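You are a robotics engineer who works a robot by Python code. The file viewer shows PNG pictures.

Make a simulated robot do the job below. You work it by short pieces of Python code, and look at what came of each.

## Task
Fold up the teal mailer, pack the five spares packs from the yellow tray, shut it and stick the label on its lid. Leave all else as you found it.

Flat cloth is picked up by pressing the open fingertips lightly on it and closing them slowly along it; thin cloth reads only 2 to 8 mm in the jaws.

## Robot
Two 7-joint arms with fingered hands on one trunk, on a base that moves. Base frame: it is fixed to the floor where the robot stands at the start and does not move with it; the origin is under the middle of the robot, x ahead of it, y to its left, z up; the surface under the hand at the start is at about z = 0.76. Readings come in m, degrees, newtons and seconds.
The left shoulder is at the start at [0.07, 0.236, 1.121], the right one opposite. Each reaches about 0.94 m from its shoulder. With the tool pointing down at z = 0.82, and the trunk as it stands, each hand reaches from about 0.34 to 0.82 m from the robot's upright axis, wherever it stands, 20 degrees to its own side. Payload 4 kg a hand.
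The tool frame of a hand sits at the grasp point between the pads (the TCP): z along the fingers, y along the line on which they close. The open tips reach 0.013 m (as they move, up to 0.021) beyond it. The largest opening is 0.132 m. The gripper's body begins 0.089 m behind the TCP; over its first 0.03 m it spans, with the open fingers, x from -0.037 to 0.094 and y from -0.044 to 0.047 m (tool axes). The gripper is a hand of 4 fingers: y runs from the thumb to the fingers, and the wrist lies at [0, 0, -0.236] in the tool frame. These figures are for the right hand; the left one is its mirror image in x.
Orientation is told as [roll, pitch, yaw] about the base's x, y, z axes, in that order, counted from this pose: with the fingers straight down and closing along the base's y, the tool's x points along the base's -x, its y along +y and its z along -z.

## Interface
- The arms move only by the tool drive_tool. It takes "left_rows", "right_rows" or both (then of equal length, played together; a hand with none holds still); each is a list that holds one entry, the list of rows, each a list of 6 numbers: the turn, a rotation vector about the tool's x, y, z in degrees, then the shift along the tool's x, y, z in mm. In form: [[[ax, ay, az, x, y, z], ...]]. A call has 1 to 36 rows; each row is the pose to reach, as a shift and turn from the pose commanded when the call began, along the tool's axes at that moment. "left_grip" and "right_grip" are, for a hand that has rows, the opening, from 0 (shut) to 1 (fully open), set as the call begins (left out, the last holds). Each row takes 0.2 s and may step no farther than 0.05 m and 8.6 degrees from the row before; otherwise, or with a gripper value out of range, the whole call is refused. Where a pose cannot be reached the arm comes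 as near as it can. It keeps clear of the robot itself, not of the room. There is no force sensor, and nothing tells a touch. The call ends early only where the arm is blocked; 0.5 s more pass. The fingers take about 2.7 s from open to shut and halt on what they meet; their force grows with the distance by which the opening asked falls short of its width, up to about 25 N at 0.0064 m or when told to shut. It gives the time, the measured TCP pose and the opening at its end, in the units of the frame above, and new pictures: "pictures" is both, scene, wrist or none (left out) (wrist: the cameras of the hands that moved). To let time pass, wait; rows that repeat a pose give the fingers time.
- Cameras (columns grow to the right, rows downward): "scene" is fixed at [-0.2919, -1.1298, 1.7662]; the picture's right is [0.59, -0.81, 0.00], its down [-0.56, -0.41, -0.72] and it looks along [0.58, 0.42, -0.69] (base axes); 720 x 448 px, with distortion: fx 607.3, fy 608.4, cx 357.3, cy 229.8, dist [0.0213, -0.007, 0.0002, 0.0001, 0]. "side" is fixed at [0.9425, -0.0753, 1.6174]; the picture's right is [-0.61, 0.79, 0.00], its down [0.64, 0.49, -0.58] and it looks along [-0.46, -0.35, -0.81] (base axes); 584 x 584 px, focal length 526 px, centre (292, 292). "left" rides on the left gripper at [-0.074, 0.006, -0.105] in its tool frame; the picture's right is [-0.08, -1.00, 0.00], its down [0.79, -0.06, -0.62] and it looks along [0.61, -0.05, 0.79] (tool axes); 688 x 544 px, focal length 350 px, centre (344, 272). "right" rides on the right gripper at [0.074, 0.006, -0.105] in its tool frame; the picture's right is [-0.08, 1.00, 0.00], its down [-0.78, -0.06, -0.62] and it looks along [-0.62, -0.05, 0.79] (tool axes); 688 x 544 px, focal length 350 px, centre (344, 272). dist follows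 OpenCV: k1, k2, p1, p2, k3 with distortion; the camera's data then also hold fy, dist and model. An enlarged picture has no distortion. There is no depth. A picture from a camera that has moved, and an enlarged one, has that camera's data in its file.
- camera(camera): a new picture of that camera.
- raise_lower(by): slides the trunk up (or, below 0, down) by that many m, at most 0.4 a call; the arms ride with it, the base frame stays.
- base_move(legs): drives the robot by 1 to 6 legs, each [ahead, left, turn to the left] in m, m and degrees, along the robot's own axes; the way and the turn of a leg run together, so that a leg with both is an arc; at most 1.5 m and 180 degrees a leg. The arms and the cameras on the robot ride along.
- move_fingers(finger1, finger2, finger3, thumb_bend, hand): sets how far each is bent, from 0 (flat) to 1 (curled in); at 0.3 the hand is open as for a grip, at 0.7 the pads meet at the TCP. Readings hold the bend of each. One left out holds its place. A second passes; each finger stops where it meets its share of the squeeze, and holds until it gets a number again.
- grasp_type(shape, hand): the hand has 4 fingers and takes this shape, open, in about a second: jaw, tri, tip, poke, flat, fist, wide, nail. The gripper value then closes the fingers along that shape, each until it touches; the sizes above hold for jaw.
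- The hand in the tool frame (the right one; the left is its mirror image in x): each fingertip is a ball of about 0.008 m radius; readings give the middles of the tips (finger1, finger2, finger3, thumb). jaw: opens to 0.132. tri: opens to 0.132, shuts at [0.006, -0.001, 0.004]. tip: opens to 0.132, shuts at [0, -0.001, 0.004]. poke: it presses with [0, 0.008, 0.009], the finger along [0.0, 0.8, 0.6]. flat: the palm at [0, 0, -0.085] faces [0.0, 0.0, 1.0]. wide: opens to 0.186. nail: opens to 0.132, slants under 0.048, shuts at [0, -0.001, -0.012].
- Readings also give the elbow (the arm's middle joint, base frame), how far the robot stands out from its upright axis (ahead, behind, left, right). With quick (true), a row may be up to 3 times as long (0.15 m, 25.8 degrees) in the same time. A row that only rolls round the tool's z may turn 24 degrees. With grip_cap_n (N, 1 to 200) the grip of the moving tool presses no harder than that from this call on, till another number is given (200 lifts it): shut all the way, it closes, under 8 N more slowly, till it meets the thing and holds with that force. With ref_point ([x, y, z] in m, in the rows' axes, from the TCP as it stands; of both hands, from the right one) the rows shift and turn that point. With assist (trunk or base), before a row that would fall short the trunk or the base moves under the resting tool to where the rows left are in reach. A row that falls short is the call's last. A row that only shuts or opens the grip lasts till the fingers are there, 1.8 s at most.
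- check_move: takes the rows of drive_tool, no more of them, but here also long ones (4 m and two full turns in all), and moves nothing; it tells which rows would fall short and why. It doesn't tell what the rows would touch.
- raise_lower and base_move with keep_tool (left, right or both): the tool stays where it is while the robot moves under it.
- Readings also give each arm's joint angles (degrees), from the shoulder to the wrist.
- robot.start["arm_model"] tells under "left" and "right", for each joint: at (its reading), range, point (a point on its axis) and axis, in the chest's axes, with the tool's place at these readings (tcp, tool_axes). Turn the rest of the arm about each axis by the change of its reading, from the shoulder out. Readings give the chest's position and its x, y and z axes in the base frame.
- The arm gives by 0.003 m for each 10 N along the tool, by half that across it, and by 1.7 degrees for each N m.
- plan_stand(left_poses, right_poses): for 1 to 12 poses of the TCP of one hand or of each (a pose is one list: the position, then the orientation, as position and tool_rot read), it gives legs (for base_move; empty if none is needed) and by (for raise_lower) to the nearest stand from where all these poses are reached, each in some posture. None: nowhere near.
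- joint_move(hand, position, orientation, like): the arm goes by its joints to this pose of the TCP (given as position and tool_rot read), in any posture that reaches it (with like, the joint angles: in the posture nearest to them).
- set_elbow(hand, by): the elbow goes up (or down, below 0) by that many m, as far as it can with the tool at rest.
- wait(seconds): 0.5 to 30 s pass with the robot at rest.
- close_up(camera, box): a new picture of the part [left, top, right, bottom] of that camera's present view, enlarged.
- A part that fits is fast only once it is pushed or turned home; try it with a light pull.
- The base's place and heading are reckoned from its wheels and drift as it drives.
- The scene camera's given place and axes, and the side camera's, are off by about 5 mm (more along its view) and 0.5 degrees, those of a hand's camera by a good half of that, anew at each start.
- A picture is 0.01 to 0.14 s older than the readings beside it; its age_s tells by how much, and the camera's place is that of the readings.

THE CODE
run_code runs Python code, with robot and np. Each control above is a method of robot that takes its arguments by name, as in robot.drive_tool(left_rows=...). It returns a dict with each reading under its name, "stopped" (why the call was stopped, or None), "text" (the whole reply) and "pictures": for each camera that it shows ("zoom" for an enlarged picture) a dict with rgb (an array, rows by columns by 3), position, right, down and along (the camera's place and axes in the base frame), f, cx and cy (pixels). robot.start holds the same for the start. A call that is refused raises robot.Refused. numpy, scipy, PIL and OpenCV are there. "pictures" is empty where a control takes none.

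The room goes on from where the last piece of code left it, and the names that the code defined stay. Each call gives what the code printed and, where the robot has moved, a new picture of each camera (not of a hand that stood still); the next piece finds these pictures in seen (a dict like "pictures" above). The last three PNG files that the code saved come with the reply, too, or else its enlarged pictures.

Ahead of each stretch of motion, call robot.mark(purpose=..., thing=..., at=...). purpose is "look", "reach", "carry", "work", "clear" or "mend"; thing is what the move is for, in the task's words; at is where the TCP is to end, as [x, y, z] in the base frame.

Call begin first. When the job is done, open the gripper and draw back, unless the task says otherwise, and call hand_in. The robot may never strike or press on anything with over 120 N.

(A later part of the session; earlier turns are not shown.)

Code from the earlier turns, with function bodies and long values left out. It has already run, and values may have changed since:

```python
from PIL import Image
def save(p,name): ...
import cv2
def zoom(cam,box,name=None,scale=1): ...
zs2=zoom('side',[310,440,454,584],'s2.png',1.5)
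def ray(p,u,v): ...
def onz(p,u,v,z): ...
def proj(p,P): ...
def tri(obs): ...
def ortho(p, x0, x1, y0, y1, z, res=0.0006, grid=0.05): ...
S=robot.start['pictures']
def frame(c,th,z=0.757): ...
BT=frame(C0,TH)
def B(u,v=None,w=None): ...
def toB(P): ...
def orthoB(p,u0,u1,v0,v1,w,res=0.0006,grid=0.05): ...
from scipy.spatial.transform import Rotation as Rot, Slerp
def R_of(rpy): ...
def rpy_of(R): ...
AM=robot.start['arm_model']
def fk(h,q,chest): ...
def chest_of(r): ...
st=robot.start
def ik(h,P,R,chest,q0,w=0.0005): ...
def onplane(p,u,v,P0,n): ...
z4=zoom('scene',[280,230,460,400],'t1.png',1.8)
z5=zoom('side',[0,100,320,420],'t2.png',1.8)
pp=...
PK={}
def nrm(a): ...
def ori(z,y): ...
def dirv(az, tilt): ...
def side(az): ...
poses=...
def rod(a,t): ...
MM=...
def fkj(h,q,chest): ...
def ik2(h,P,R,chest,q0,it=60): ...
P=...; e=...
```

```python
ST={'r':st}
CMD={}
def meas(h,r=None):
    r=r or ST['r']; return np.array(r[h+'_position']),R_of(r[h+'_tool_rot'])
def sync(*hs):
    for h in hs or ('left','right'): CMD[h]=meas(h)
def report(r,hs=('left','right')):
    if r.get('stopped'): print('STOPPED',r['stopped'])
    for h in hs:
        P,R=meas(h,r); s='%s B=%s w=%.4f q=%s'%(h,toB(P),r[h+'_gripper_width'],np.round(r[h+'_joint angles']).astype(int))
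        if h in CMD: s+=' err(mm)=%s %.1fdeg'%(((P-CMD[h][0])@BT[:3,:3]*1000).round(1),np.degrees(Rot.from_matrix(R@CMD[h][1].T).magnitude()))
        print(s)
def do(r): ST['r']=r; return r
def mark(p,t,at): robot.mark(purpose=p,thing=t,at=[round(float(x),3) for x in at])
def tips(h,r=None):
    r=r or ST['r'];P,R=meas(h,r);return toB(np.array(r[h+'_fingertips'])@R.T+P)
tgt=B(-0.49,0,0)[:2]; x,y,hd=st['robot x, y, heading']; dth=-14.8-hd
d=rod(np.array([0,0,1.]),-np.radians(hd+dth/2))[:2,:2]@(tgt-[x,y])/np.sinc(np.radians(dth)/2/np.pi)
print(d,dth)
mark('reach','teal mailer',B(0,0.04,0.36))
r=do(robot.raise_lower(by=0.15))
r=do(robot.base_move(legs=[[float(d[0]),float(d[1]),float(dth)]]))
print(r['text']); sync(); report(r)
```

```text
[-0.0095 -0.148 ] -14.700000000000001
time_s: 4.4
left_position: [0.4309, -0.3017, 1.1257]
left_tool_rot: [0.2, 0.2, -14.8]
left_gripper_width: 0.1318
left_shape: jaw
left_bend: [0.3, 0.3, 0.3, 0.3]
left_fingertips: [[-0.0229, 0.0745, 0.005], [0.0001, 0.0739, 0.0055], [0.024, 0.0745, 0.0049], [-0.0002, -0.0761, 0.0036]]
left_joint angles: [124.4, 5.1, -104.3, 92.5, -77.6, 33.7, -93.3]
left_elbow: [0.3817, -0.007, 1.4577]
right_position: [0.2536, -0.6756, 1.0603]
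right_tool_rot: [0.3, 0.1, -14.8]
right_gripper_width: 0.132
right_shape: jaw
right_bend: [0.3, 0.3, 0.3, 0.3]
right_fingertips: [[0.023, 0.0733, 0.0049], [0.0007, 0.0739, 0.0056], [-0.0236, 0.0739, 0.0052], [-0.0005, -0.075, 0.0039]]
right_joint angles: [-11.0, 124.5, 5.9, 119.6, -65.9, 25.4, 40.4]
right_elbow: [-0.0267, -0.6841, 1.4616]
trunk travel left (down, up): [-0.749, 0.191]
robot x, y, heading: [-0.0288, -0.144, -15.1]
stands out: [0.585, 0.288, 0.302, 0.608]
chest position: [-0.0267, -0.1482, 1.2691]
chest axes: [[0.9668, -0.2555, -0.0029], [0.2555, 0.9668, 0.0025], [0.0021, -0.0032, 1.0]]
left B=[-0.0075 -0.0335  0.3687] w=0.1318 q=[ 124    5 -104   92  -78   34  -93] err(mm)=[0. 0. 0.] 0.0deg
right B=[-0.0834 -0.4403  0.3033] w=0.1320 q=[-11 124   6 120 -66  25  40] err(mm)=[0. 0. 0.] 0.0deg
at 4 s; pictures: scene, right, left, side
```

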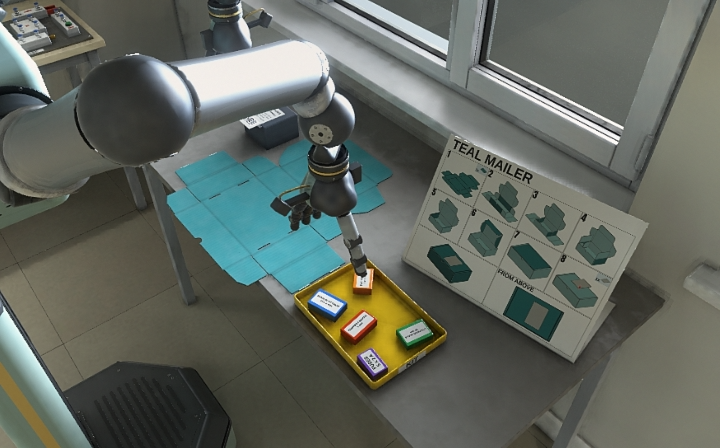

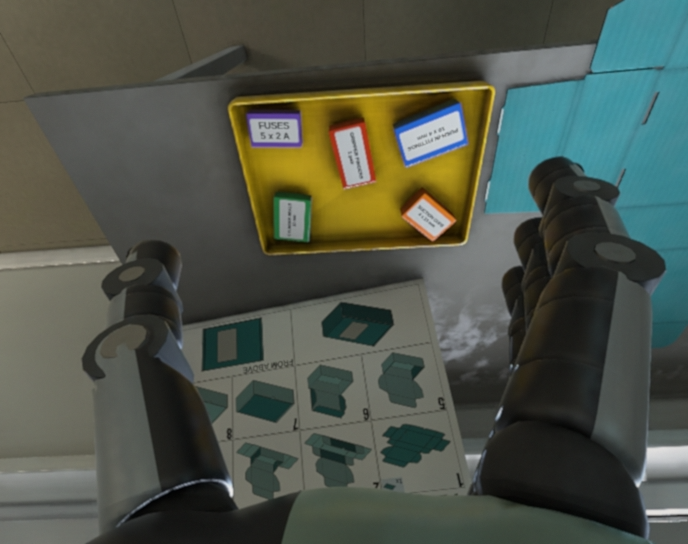

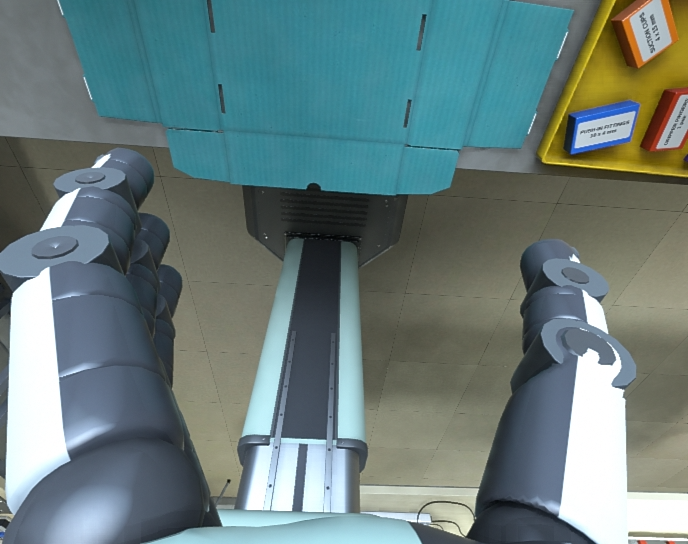

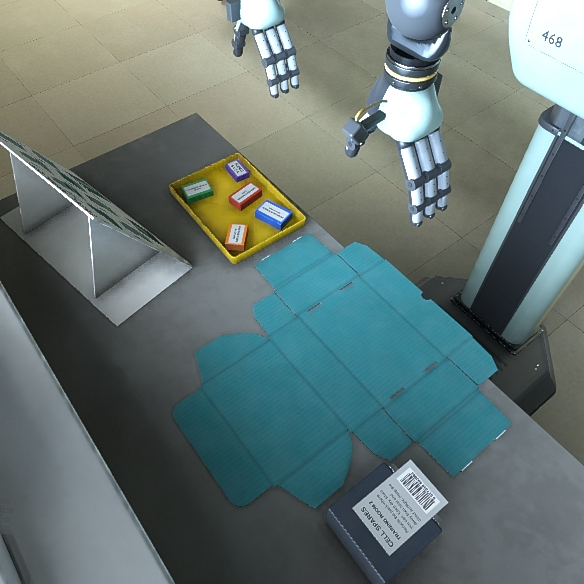

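```python
S2=dict(seen)
ref_side=zoom('side',[160,214,530,584]); ref_scene=zoom('scene',[150,110,410,310])
def interp(a,b,t):
    return (a[0]+(b[0]-a[0])*t, a[1]@Rot.from_rotvec(Rot.from_matrix(a[1].T@b[1]).as_rotvec()*t).as_matrix())
def gap(a,b): return np.linalg.norm(a[0]-b[0]),np.degrees(Rot.from_matrix(a[1].T@b[1]).magnitude())
def seg(a,b,step=0.035,astep=7.5,n=None):
    d,an=gap(a,b); n=n or max(1,int(np.ceil(max(d/step,an/astep)-1e-6)))
    return [interp(a,b,(i+1)/n) for i in range(n)]
def path(h,*wps,start=None,smooth=False):
    # wps: (P,R[,step])
    cur=start or CMD[h]; out=[]; first=cur
    for w in wps:
        b=(np.array(w[0],float),cur[1] if w[1] is None else w[1]); out+=seg(cur,b,*(w[2:])); cur=b
    if smooth and len(out)>2:
        al=[first]+out; out=[interp(al[i],interp(al[i-1],al[i+1],0.5),0.5) for i in range(1,len(al)-1)]+[al[-1]]
    return out
def rows_of(h,ps):
    P0,Rc=CMD[h]
    return [[float(round(x,3)) for x in np.r_[np.degrees(Rot.from_matrix(Rc.T@R).as_rotvec()),(P-P0)@Rc*1000]] for P,R in ps]
def drive(left=None,right=None,lg=None,rg=None,quiet=False,**kw):
    ps={k:v for k,v in (('left',left),('right',right)) if v}
    n=max(len(v) for v in ps.values()); ps={k:list(v)+[v[-1]]*(n-len(v)) for k,v in ps.items()}
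    for i in range(0,n,36):
        a=dict(kw)
        for h,v in ps.items(): a[h+'_rows']=[rows_of(h,v[i:i+36])]
        if i==0:
            if lg is not None: a['left_grip']=float(lg)
            if rg is not None: a['right_grip']=float(rg)
        r=do(robot.drive_tool(**a))
        if r.get('stopped'):
            print(r['text']); 
            for h,v in ps.items(): print(h,'aim',toB(v[min(i+35,n-1)][0])); sync(h)
            report(r); raise RuntimeError('stopped')
        for h,v in ps.items(): CMD[h]=v[i:i+36][-1]
    if not quiet: report(r,tuple(ps))
    return r
def chk(h,ps):
    k=max(1,int(np.ceil(len(ps)/36))); q=ps[::-1][::k][::-1]
    print(robot.check_move(**{h+'_rows':[rows_of(h,q)]})['text'])
def jmove(h,P,R,like=None):
    kw=dict(hand=h,position=[float(x) for x in P],orientation=[float(x) for x in rpy_of(R)])
    if like is not None: kw['like']=[float(x) for x in like]
    r=do(robot.joint_move(**kw)); CMD[h]=(np.array(P),R); report(r,(h,)); return r
ch=chest_of(ST['r'])
RLh=ori([0,0,-1],[0,-1,0]); RRf=ori(dirv(25,55),side(115))
qL=ik2('left',B(0.01,0.045,0.12),RLh,ch,[79,15,-109,87,-68,-10,72]); qR=ik2('right',B(-0.19,-0.12,0.14),RRf,ch,[2,36,-73,119,41,-41,-75])
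print(qL[:3],qR[:3])
# the joint-space way of the right arm, on my model
q0=np.array(ST['r']['right_joint angles'])
for t in np.linspace(0,1,7):
    P,R,pts,_=fkj('right',q0+(qR[0]-q0)*t,ch); print(toB(P),toB(pts[3]))
q0=np.array(ST['r']['left_joint angles'])
for t in np.linspace(0,1,5):
    P,R,pts,_=fkj('left',q0+(qL[0]-q0)*t,ch); print('L',toB(P),toB(pts[3]))
```

```text
(array([  96.473 ,   14.1257, -113.6165,   94.7195,  -67.5151,    4.5081,   80.1755]), np.float64(4.702714507270613e-13), np.float64(16.48488776633124)) (array([  0.7494,  58.3942, -95.1479, 144.    ,  69.2384, -31.8955, -92.8217]), np.float64(46.06953690692089), np.float64(0.0))
[-0.086  -0.4391  0.3053] [-0.3539 -0.5202  0.7018]
[-0.0826 -0.388   0.2072] [-0.3712 -0.5566  0.6385]
[-0.0849 -0.3067  0.1497] [-0.3875 -0.578   0.5688]
[-0.0895 -0.2286  0.133 ] [-0.4015 -0.5834  0.4968]
[-0.1009 -0.1772  0.1351] [-0.4123 -0.5735  0.4264]
[-0.1304 -0.1524  0.1285] [-0.4194 -0.5499  0.3611]
[-0.1912 -0.1373  0.1032] [-0.4226 -0.5149  0.3034]
L [-0.0117 -0.0309  0.3685] [-0.1304  0.2358  0.7032]
L [ 0.0084 -0.0151  0.3102] [-0.1091  0.2499  0.665 ]
L [0.0191 0.0028 0.2483] [-0.0934  0.264   0.6244]
L [0.0198 0.0228 0.1843] [-0.0834  0.2782  0.582 ]
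L [0.01  0.045 0.12 ] [-0.0794  0.2923  0.5389]
at 4 s; pictures: 023_zoom.png, 024_zoom.png
```

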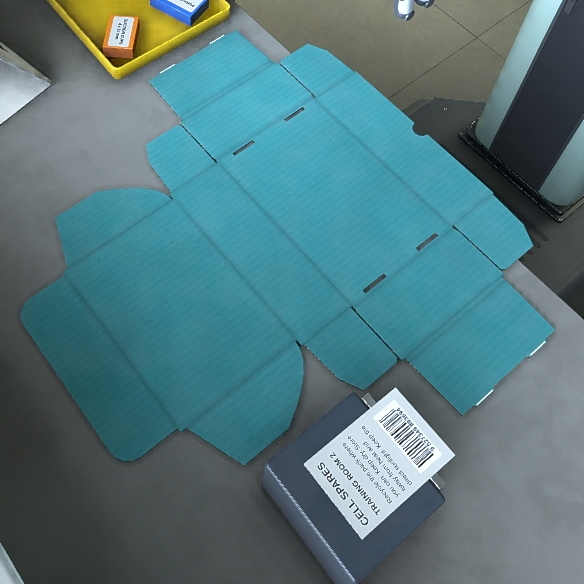

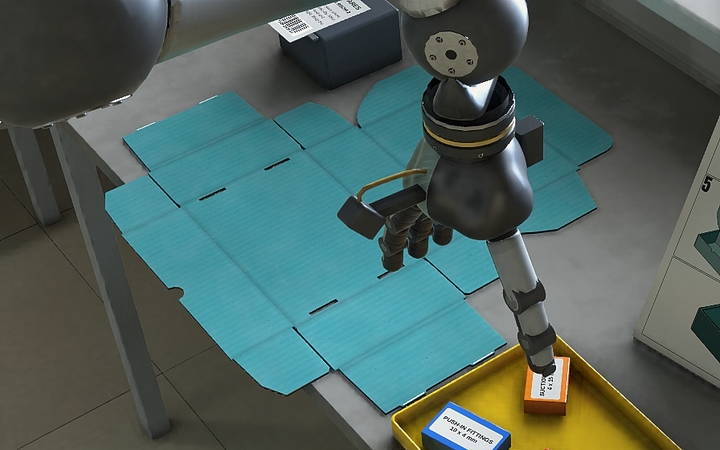

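```python
RRf=ori(dirv(30,55),side(120))
PR=B(-0.195,-0.03,0.06)
qR=ik2('right',PR,RRf,ch,[2,36,-73,119,41,-41,-75]); print(qR[:3])
q0=np.array(ST['r']['right_joint angles'])
for t in np.linspace(0,1,7):
    P,R,pts,_=fkj('right',q0+(qR[0]-q0)*t,ch); print(toB(P),toB(pts[3]))
assert qR[1]<1 and qR[2]>3
mark('reach','teal mailer',B(0.01,0.045,0.024))
jmove('left',B(0.01,0.045,0.12),RLh,qL[0])
mark('reach','teal mailer',B(-0.16,-0.03,-0.035))
jmove('right',PR,RRf,qR[0])
print(ST['r']['text'])
```

```text
(array([-14.6863,  40.6038, -74.3887, 131.7423,  49.6549, -31.2568, -92.6617]), np.float64(7.987828947388878e-13), np.float64(12.257660432540888))
[-0.086  -0.4391  0.3053] [-0.3539 -0.5202  0.7018]
[-0.0799 -0.3902  0.1995] [-0.3683 -0.5624  0.6212]
[-0.0818 -0.3124  0.1259] [-0.3879 -0.582   0.5336]
[-0.0895 -0.2288  0.0866] [-0.4111 -0.5777  0.4453]
[-0.1062 -0.1549  0.0703] [-0.4365 -0.5504  0.3627]
[-0.139  -0.0919  0.0629] [-0.4621 -0.5026  0.2914]
[-0.195 -0.03   0.06 ] [-0.4862 -0.4386  0.2359]
left B=[0.0099 0.0456 0.1207] w=0.1318 q=[  97   14 -114   96  -67    5   81] err(mm)=[-0.1  0.6  0.7] 0.2deg
right B=[-0.1953 -0.0297  0.0593] w=0.1320 q=[-15  41 -74 132  50 -30 -93] err(mm)=[-0.3  0.3 -0.7] 0.3deg
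time_s: 13.4
left_position: [0.4681, -0.2294, 0.8778]
left_tool_rot: [-0.1, -0.2, 165.3]
left_gripper_width: 0.1318
left_shape: jaw
left_bend: [0.3, 0.3, 0.3, 0.3]
left_fingertips: [[-0.0229, 0.0745, 0.005], [0.0001, 0.0739, 0.0055], [0.024, 0.0745, 0.0049], [-0.0002, -0.0761, 0.0036]]
left_joint angles: [97.3, 13.9, -114.5, 95.5, -66.6, 4.9, 81.1]
left_elbow: [0.4473, 0.0314, 1.3009]
right_position: [0.2503, -0.25, 0.8163]
right_tool_rot: [0.0, -55.3, 15.3]
right_gripper_width: 0.132
right_shape: jaw
right_bend: [0.3, 0.3, 0.3, 0.3]
right_fingertips: [[0.023, 0.0733, 0.0049], [0.0007, 0.0739, 0.0056], [-0.0236, 0.0739, 0.0052], [-0.0005, -0.075, 0.0039]]
right_joint angles: [-15.2, 40.9, -74.4, 131.7, 49.6, -30.2, -92.6]
right_elbow: [-0.1357, -0.5741, 0.9963]
trunk travel left (down, up): [-0.749, 0.191]
robot x, y, heading: [-0.0287, -0.1438, -15.1]
stands out: [0.547, 0.288, 0.363, 0.514]
chest position: [-0.0259, -0.1451, 1.2697]
chest axes: [[0.9669, -0.2551, -0.0022], [0.2551, 0.9669, 0.0006], [0.002, -0.0011, 1.0]]
at 13 s; pictures: scene, right, left, side
```

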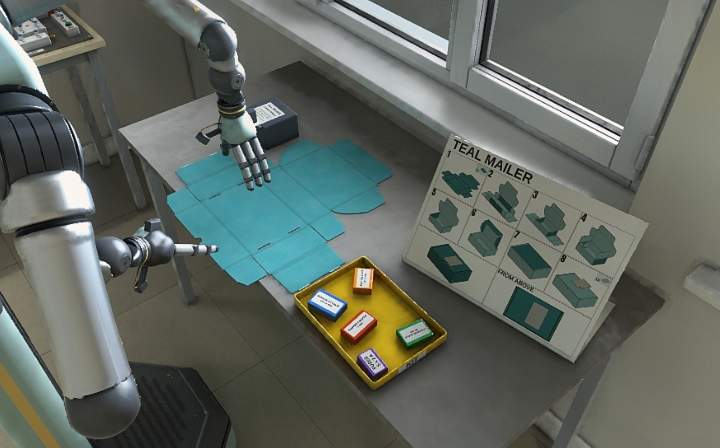

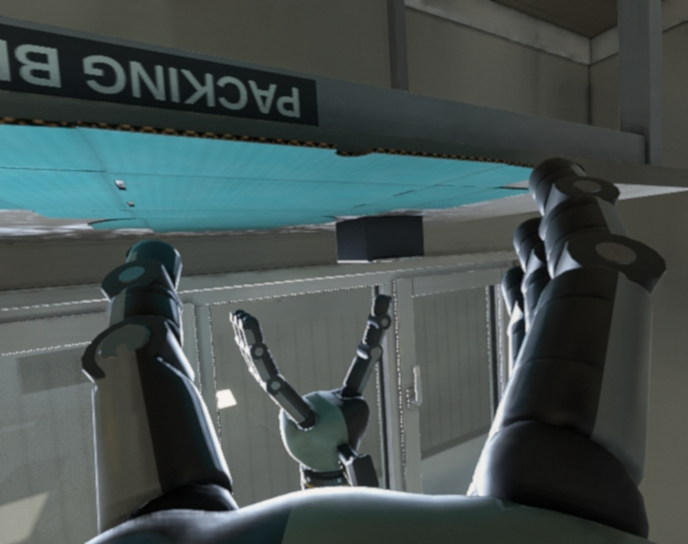

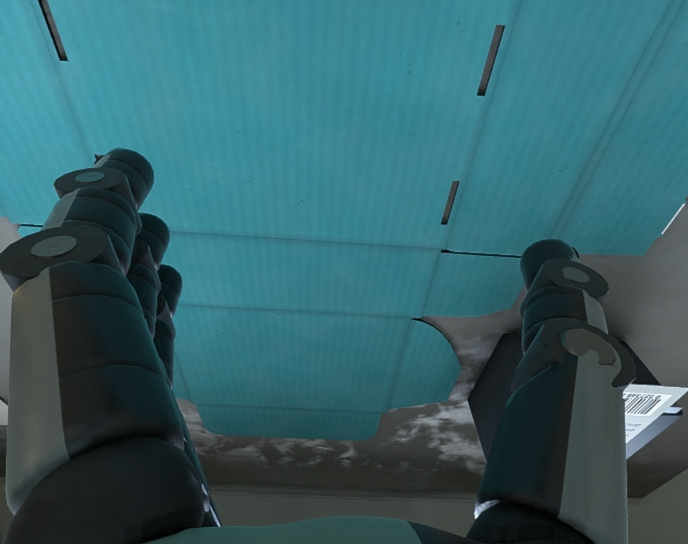

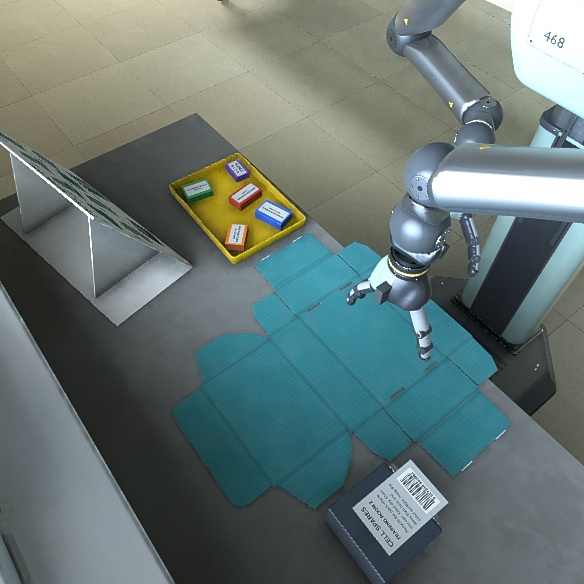

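```python
S3=dict(seen)
def overlay(p,name,lines=(),pts=(),scale=1.5,balls=()):
    im=cv2.resize(np.asarray(p['rgb']).astype('uint8'),None,fx=scale,fy=scale,interpolation=cv2.INTER_CUBIC)
    for L in lines:
        L=np.array(L,float)
        if ((B(L)-p['position'])@p['along']).min()<0.01: continue
        uv=proj(p,B(L))*scale-0.5; cv2.polylines(im,[np.round(uv*16).astype(np.int32)],False,(255,60,60),1,cv2.LINE_AA,4)
    for q in pts:
        uv=proj(p,B(q))*scale-0.5; cv2.drawMarker(im,tuple(int(round(x)) for x in uv),(255,255,0),0,8,1)
    for q in balls:
        z=(B(q)-p['position'])@p['along']
        if z<0.01: continue
        uv=proj(p,B(q))*scale-0.5; cv2.circle(im,tuple(int(round(x*16)) for x in uv),int(16*0.008*p['f']*scale/z),(255,255,0),1,cv2.LINE_AA,4)
    if name: Image.fromarray(im).save(name)
    return im
def zat(cam,q,size,name=None,scale=1.5,**kw):
    base=camd(cam); c=proj(base,B(q)); H,W=base['rgb'].shape[:2]; hw=size/2; hh=hw*H/W
    cx=min(max(c[0],hw),W-hw); cy=min(max(c[1],hh),H-hh)
    p=zoom(cam,[cx-hw,cy-hh,cx+hw,cy+hh]); overlay(p,name,scale=scale,**kw); return p
def camd(cam): return S[cam] if cam in('scene','side') else robot.camera(camera=cam)['pictures'][cam]
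slots=[[(u-0.0165,v-0.0022,0.003),(u+0.0165,v-0.0022,0.003),(u+0.0165,v+0.0022,0.003),(u-0.0165,v+0.0022,0.003),(u-0.0165,v-0.0022,0.003)] for u in(-0.042,0.042) for v in(-0.1155,0.1155)]
floor=[[(-0.08,-0.1215,0.003),(0.08,-0.1215,0.003),(0.08,0.1215,0.003),(-0.08,0.1215,0.003),(-0.08,-0.1215,0.003)]]
allt=list(tips('left'))+list(tips('right'))
a=zat('scene',(-0.05,0,0.08),190,'a.png',1.8,lines=slots+floor,balls=allt)
b=zat('side',(-0.03,0.02,0.08),200,'b.png',1.8,lines=slots+floor,balls=allt)
overlay(S3['left'],'c.png',lines=slots+floor,balls=allt,scale=1.8);
```

```text
at 13 s; pictures: a.png, b.png, c.png
```

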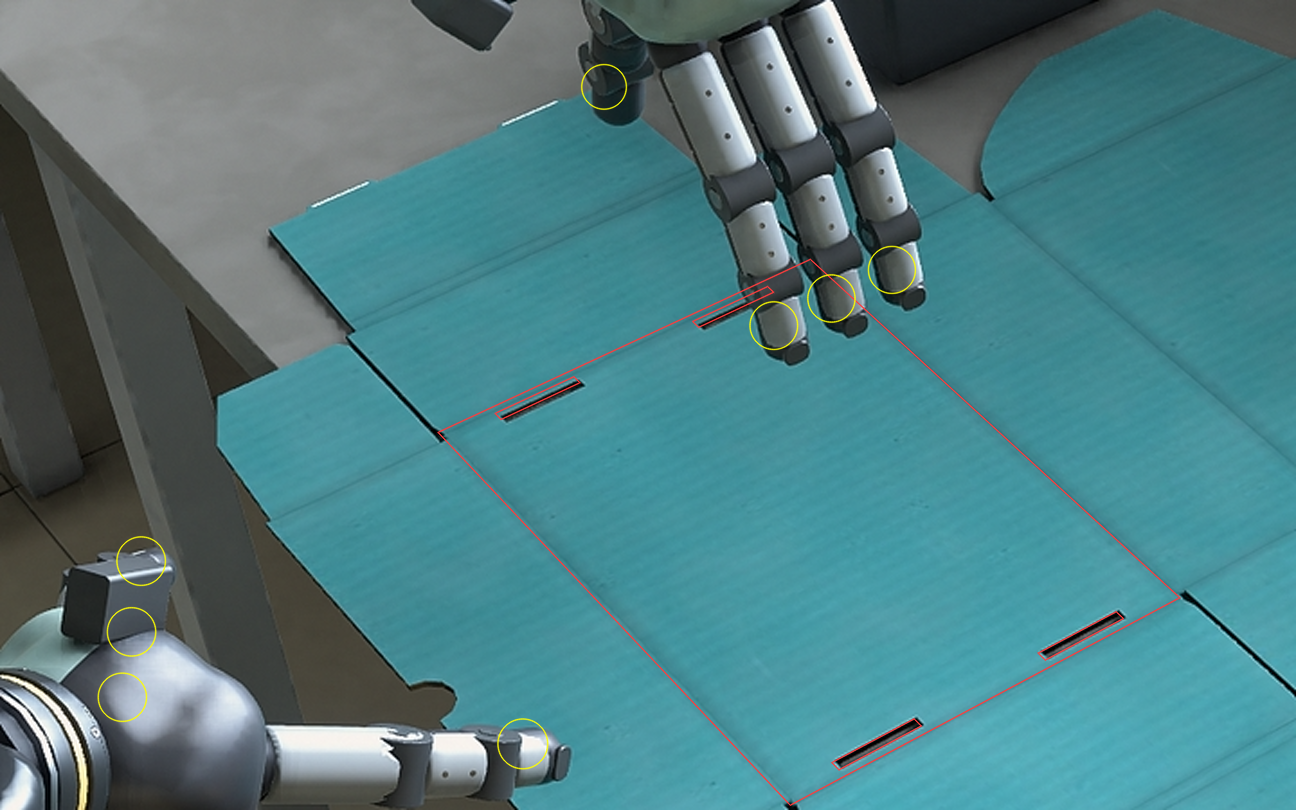

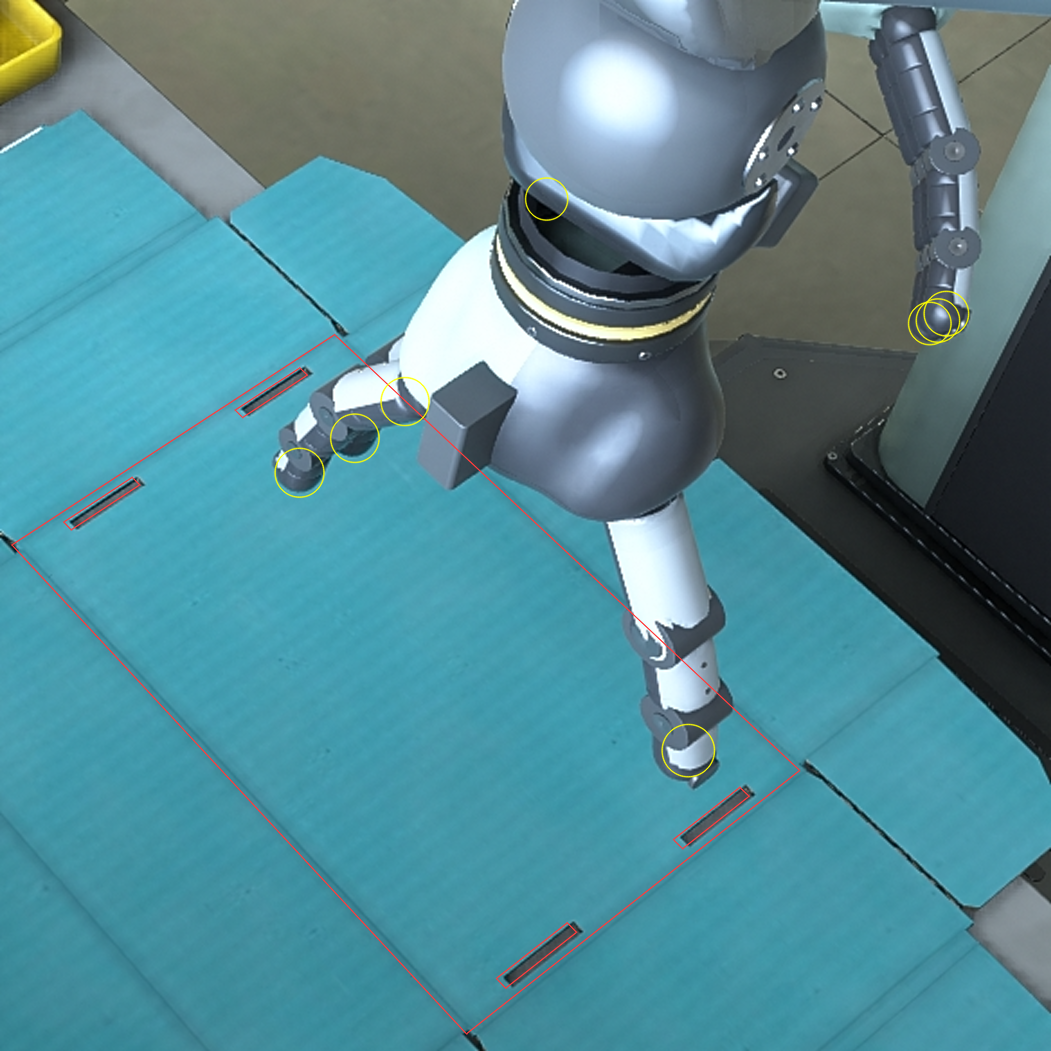

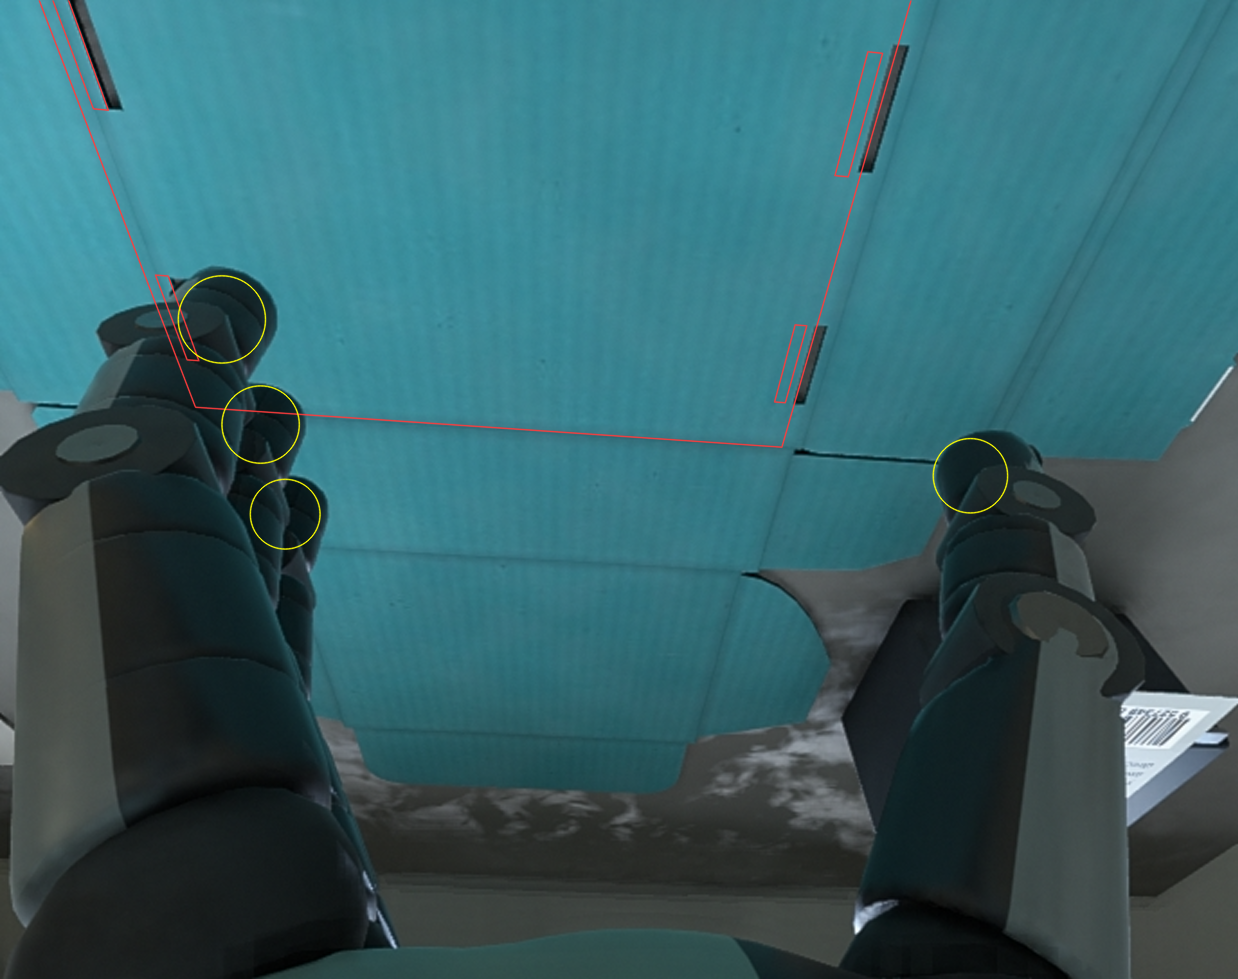

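```python
def tool_at(ref,q,R): return B(q)-R@np.array(ref,float)
F3=np.array([-0.023,0.008,0.005])
mark('reach','teal mailer',B(0.01,0.045,0.023))
Lp=path('left',(B(0.01,0.045,0.04),None,0.012),(B(0.01,0.045,0.023),None,0.003))
Rp=seg(CMD['right'],(tool_at(F3,(-0.195,-0.02,0.03),RRf),RRf),n=8)
Rp+=path('right',(tool_at(F3,(-0.185,-0.025,-0.024),RRf),None,0.015),(tool_at(F3,(-0.165,-0.03,-0.024),RRf),None,0.015),start=Rp[-1])
print(len(Lp),len(Rp)); chk('right',Rp)
r=drive(left=Lp,right=Rp,lg=0.35,rg=0)
print(tips('left'),r['left_fingertips'],r['left_bend']); print(tips('right'),r['right_fingertips'])
```

```text
13 14
every row is in reach
right fingertips at the last pose, as now bent (base frame): [[0.237, -0.201, 0.695], [0.25, -0.198, 0.714], [0.262, -0.194, 0.733], [0.288, -0.342, 0.715]]
left B=[0.0082 0.0444 0.0228] w=0.0464 q=[  87   10 -120   87  -59   -1   77] err(mm)=[-1.8 -0.6 -0.2] 0.2deg
right B=[-0.1762 -0.0469 -0.0404] w=0.0553 q=[-11  40 -72 113  40 -22 -76] err(mm)=[-0.2 -1.3 -0.4] 0.2deg
[[-0.014   0.0131  0.0172]
 [ 0.0083  0.013   0.018 ]
 [ 0.0315  0.0131  0.018 ]
 [ 0.0079  0.0775  0.019 ]] [[-0.0223, 0.0312, 0.0056], [0.0, 0.0314, 0.0047], [0.0232, 0.0313, 0.0047], [-0.0003, -0.0331, 0.0039]] [0.56, 0.56, 0.56, 0.56]
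[[-0.1989 -0.0247 -0.0619]
 [-0.1879 -0.0178 -0.0426]
 [-0.1765 -0.0113 -0.0248]
 [-0.1519 -0.0812 -0.043 ]] [[0.0225, 0.0306, 0.0054], [-0.0008, 0.031, 0.0049], [-0.0229, 0.0309, 0.0054], [0.0, -0.0419, 0.0046]]
at 17 s; pictures: scene, right, left, side
```

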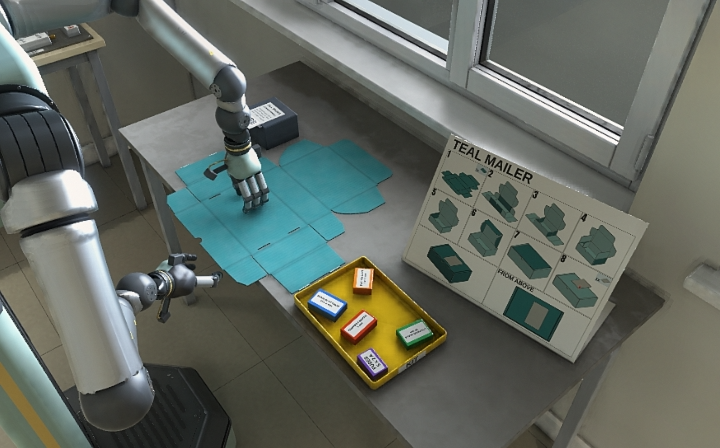

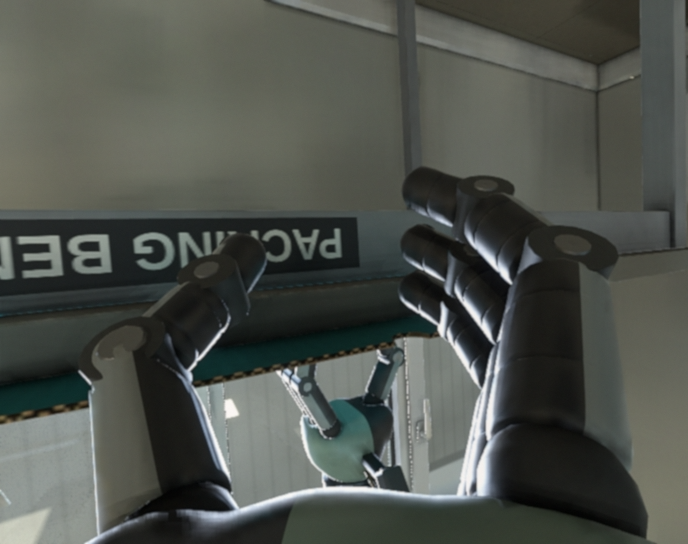

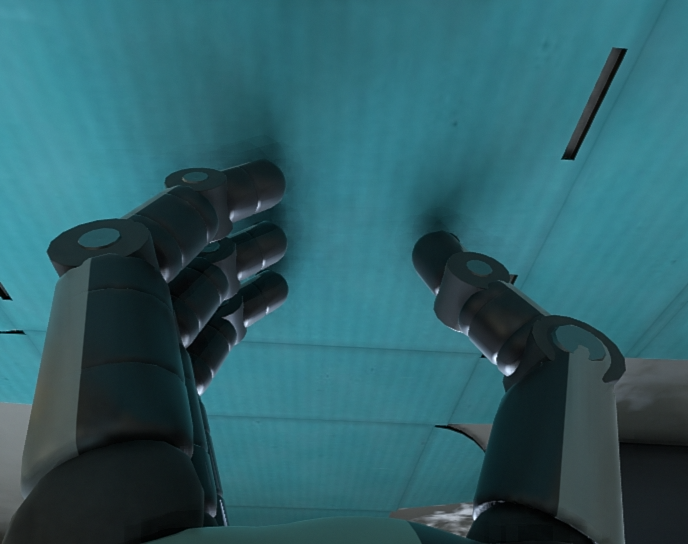

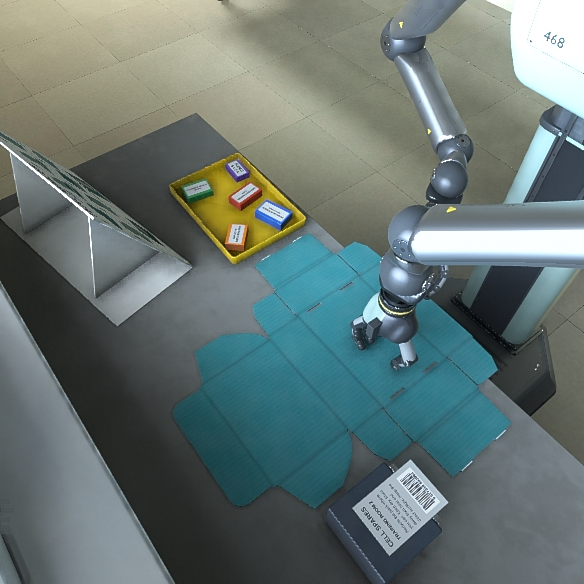

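```python
r=robot.camera(camera='right'); print(r['text']); print(r.keys())
allt=list(tips('left'))+list(tips('right'))
a=zat('scene',(-0.08,-0.03,0.0),150,'a.png',1.8,lines=slots+floor,balls=allt)
b=zat('side',(0.0,0.045,0.03),100,'b.png',1.5,lines=slots+floor,balls=allt)
overlay(r['pictures']['right'],'c.png',lines=slots+floor,balls=allt,scale=1.5);
```

```text
taken
dict_keys(['stopped', 'text', 'taken', 'pictures'])
at 18 s; pictures: a.png, b.png, c.png
```

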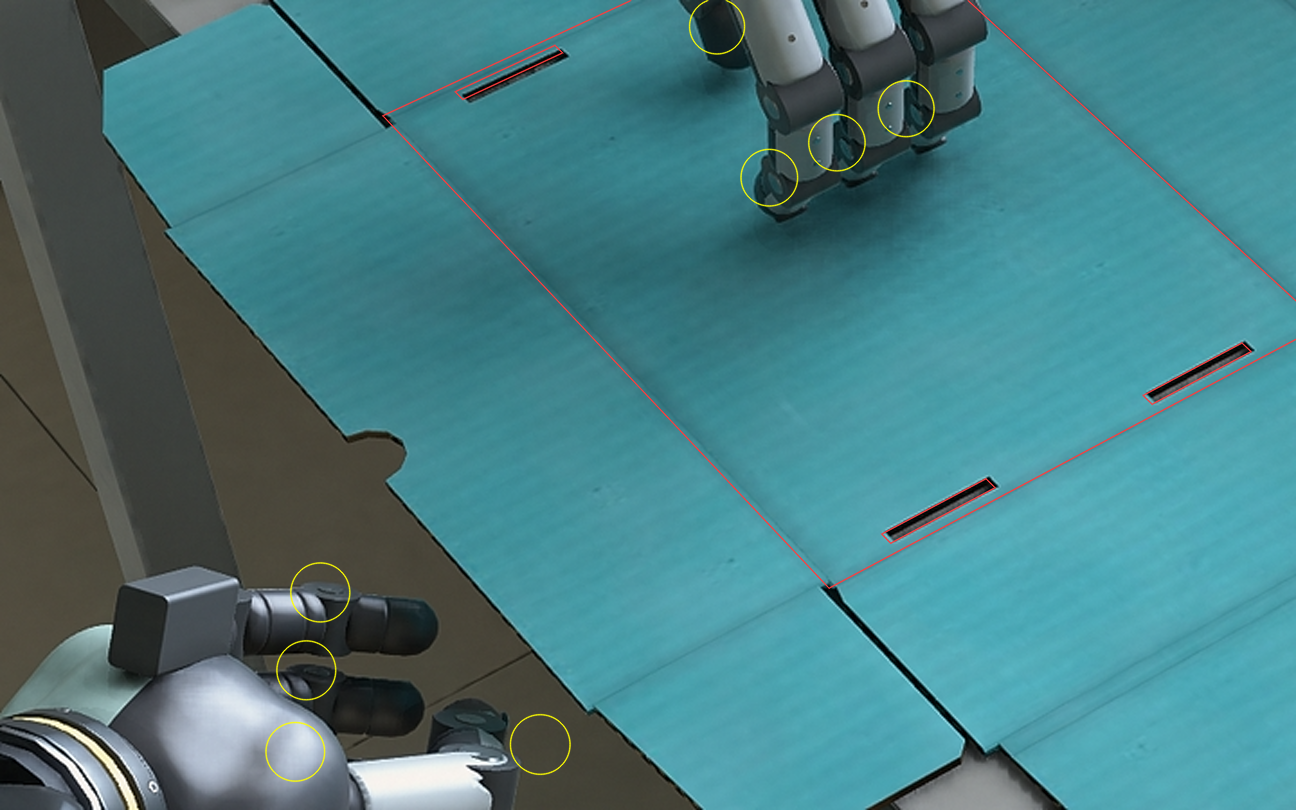

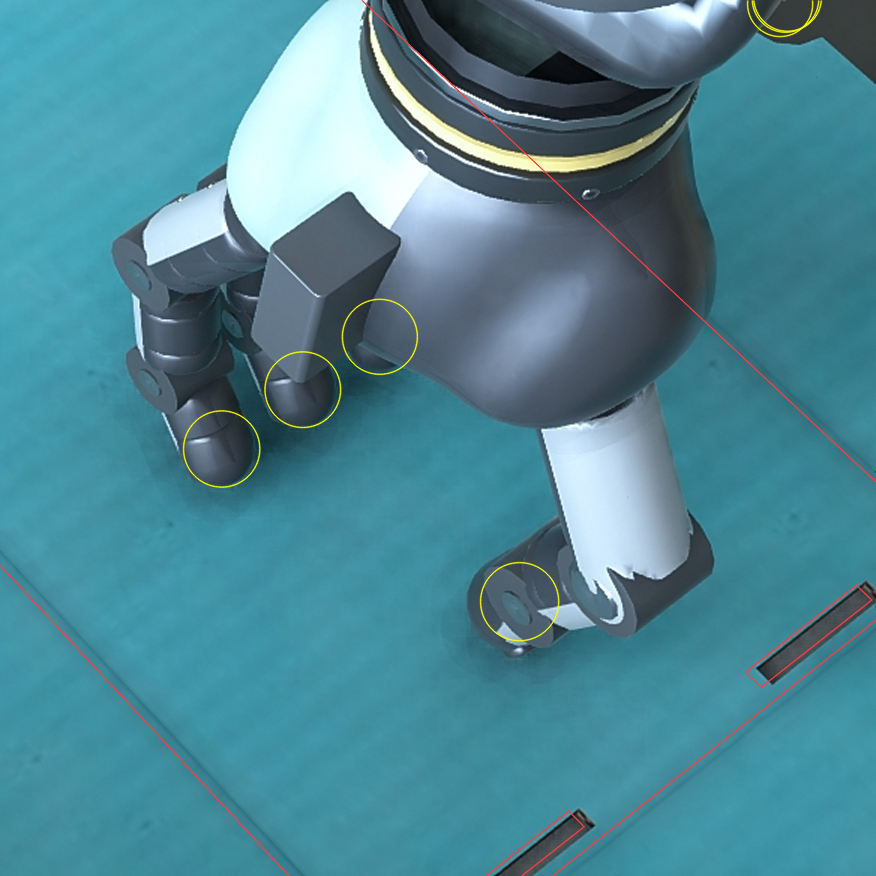

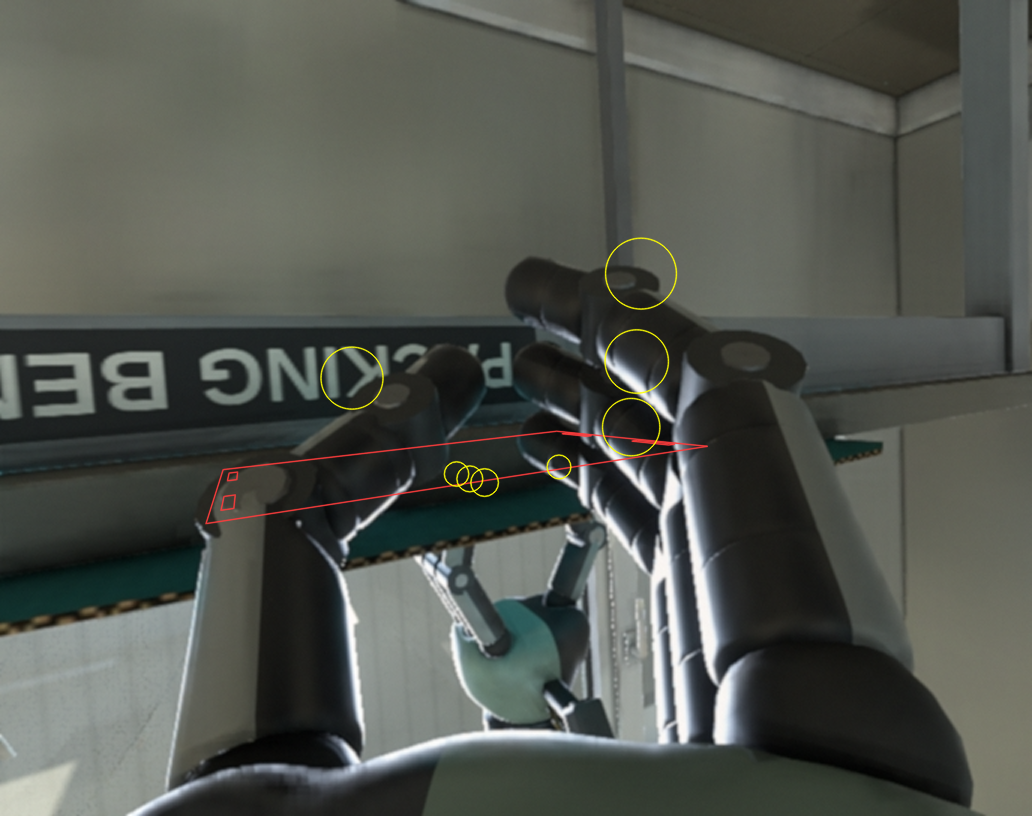

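```python
def tool_pt(h,p,u,v,xo,rr=None):
    P,R=meas(h,rr); return ((onplane(p,u,v,P+R[:,0]*xo,R[:,0])-P)@R)
pl=seen['left']; pr=robot.camera(camera='right')['pictures']['right']
print('L .046',[tool_pt('left',pl,*a) for a in [(98,237,-0.034),(197,177,-0.034),(578,340,-0.012),(478,267,-0.012)]])
print('R shut',[tool_pt('right',r['pictures']['right'],a[0]/1.5,a[1]/1.5,a[2]) for a in [(745,355,0.034),(620,279,0.034),(262,485,0.012),(392,395,0.012)]])
print('R open',[tool_pt('right',S['right'],*a,rr=st) for a in [(614,251,0.034),(588,185,0.034),(125,343,0.012),(132,273,0.012)]])
Image.fromarray(pr['rgb']).save('c.png')
b=zat('left',(0.0,0.045,0.01),420,'b.png',1.5,balls=list(tips('left')))
```

```text
L .046 [array([-0.034 ,  0.0495, -0.0488]), array([-0.034 ,  0.0405, -0.018 ]), array([-0.012 , -0.0591, -0.0487]), array([-0.012 , -0.0423, -0.0204])]
R shut [array([ 0.034 ,  0.0338, -0.0474]), array([ 0.034 ,  0.0213, -0.0213]), array([ 0.012 , -0.0417, -0.0445]), array([ 0.012 , -0.0239, -0.0207])]
R open [array([ 0.034 ,  0.0547, -0.0533]), array([ 0.034 ,  0.0647, -0.0256]), array([ 0.012 , -0.0534, -0.0496]), array([ 0.012 , -0.0663, -0.0199])]
at 18 s; pictures: c.png, b.png
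```

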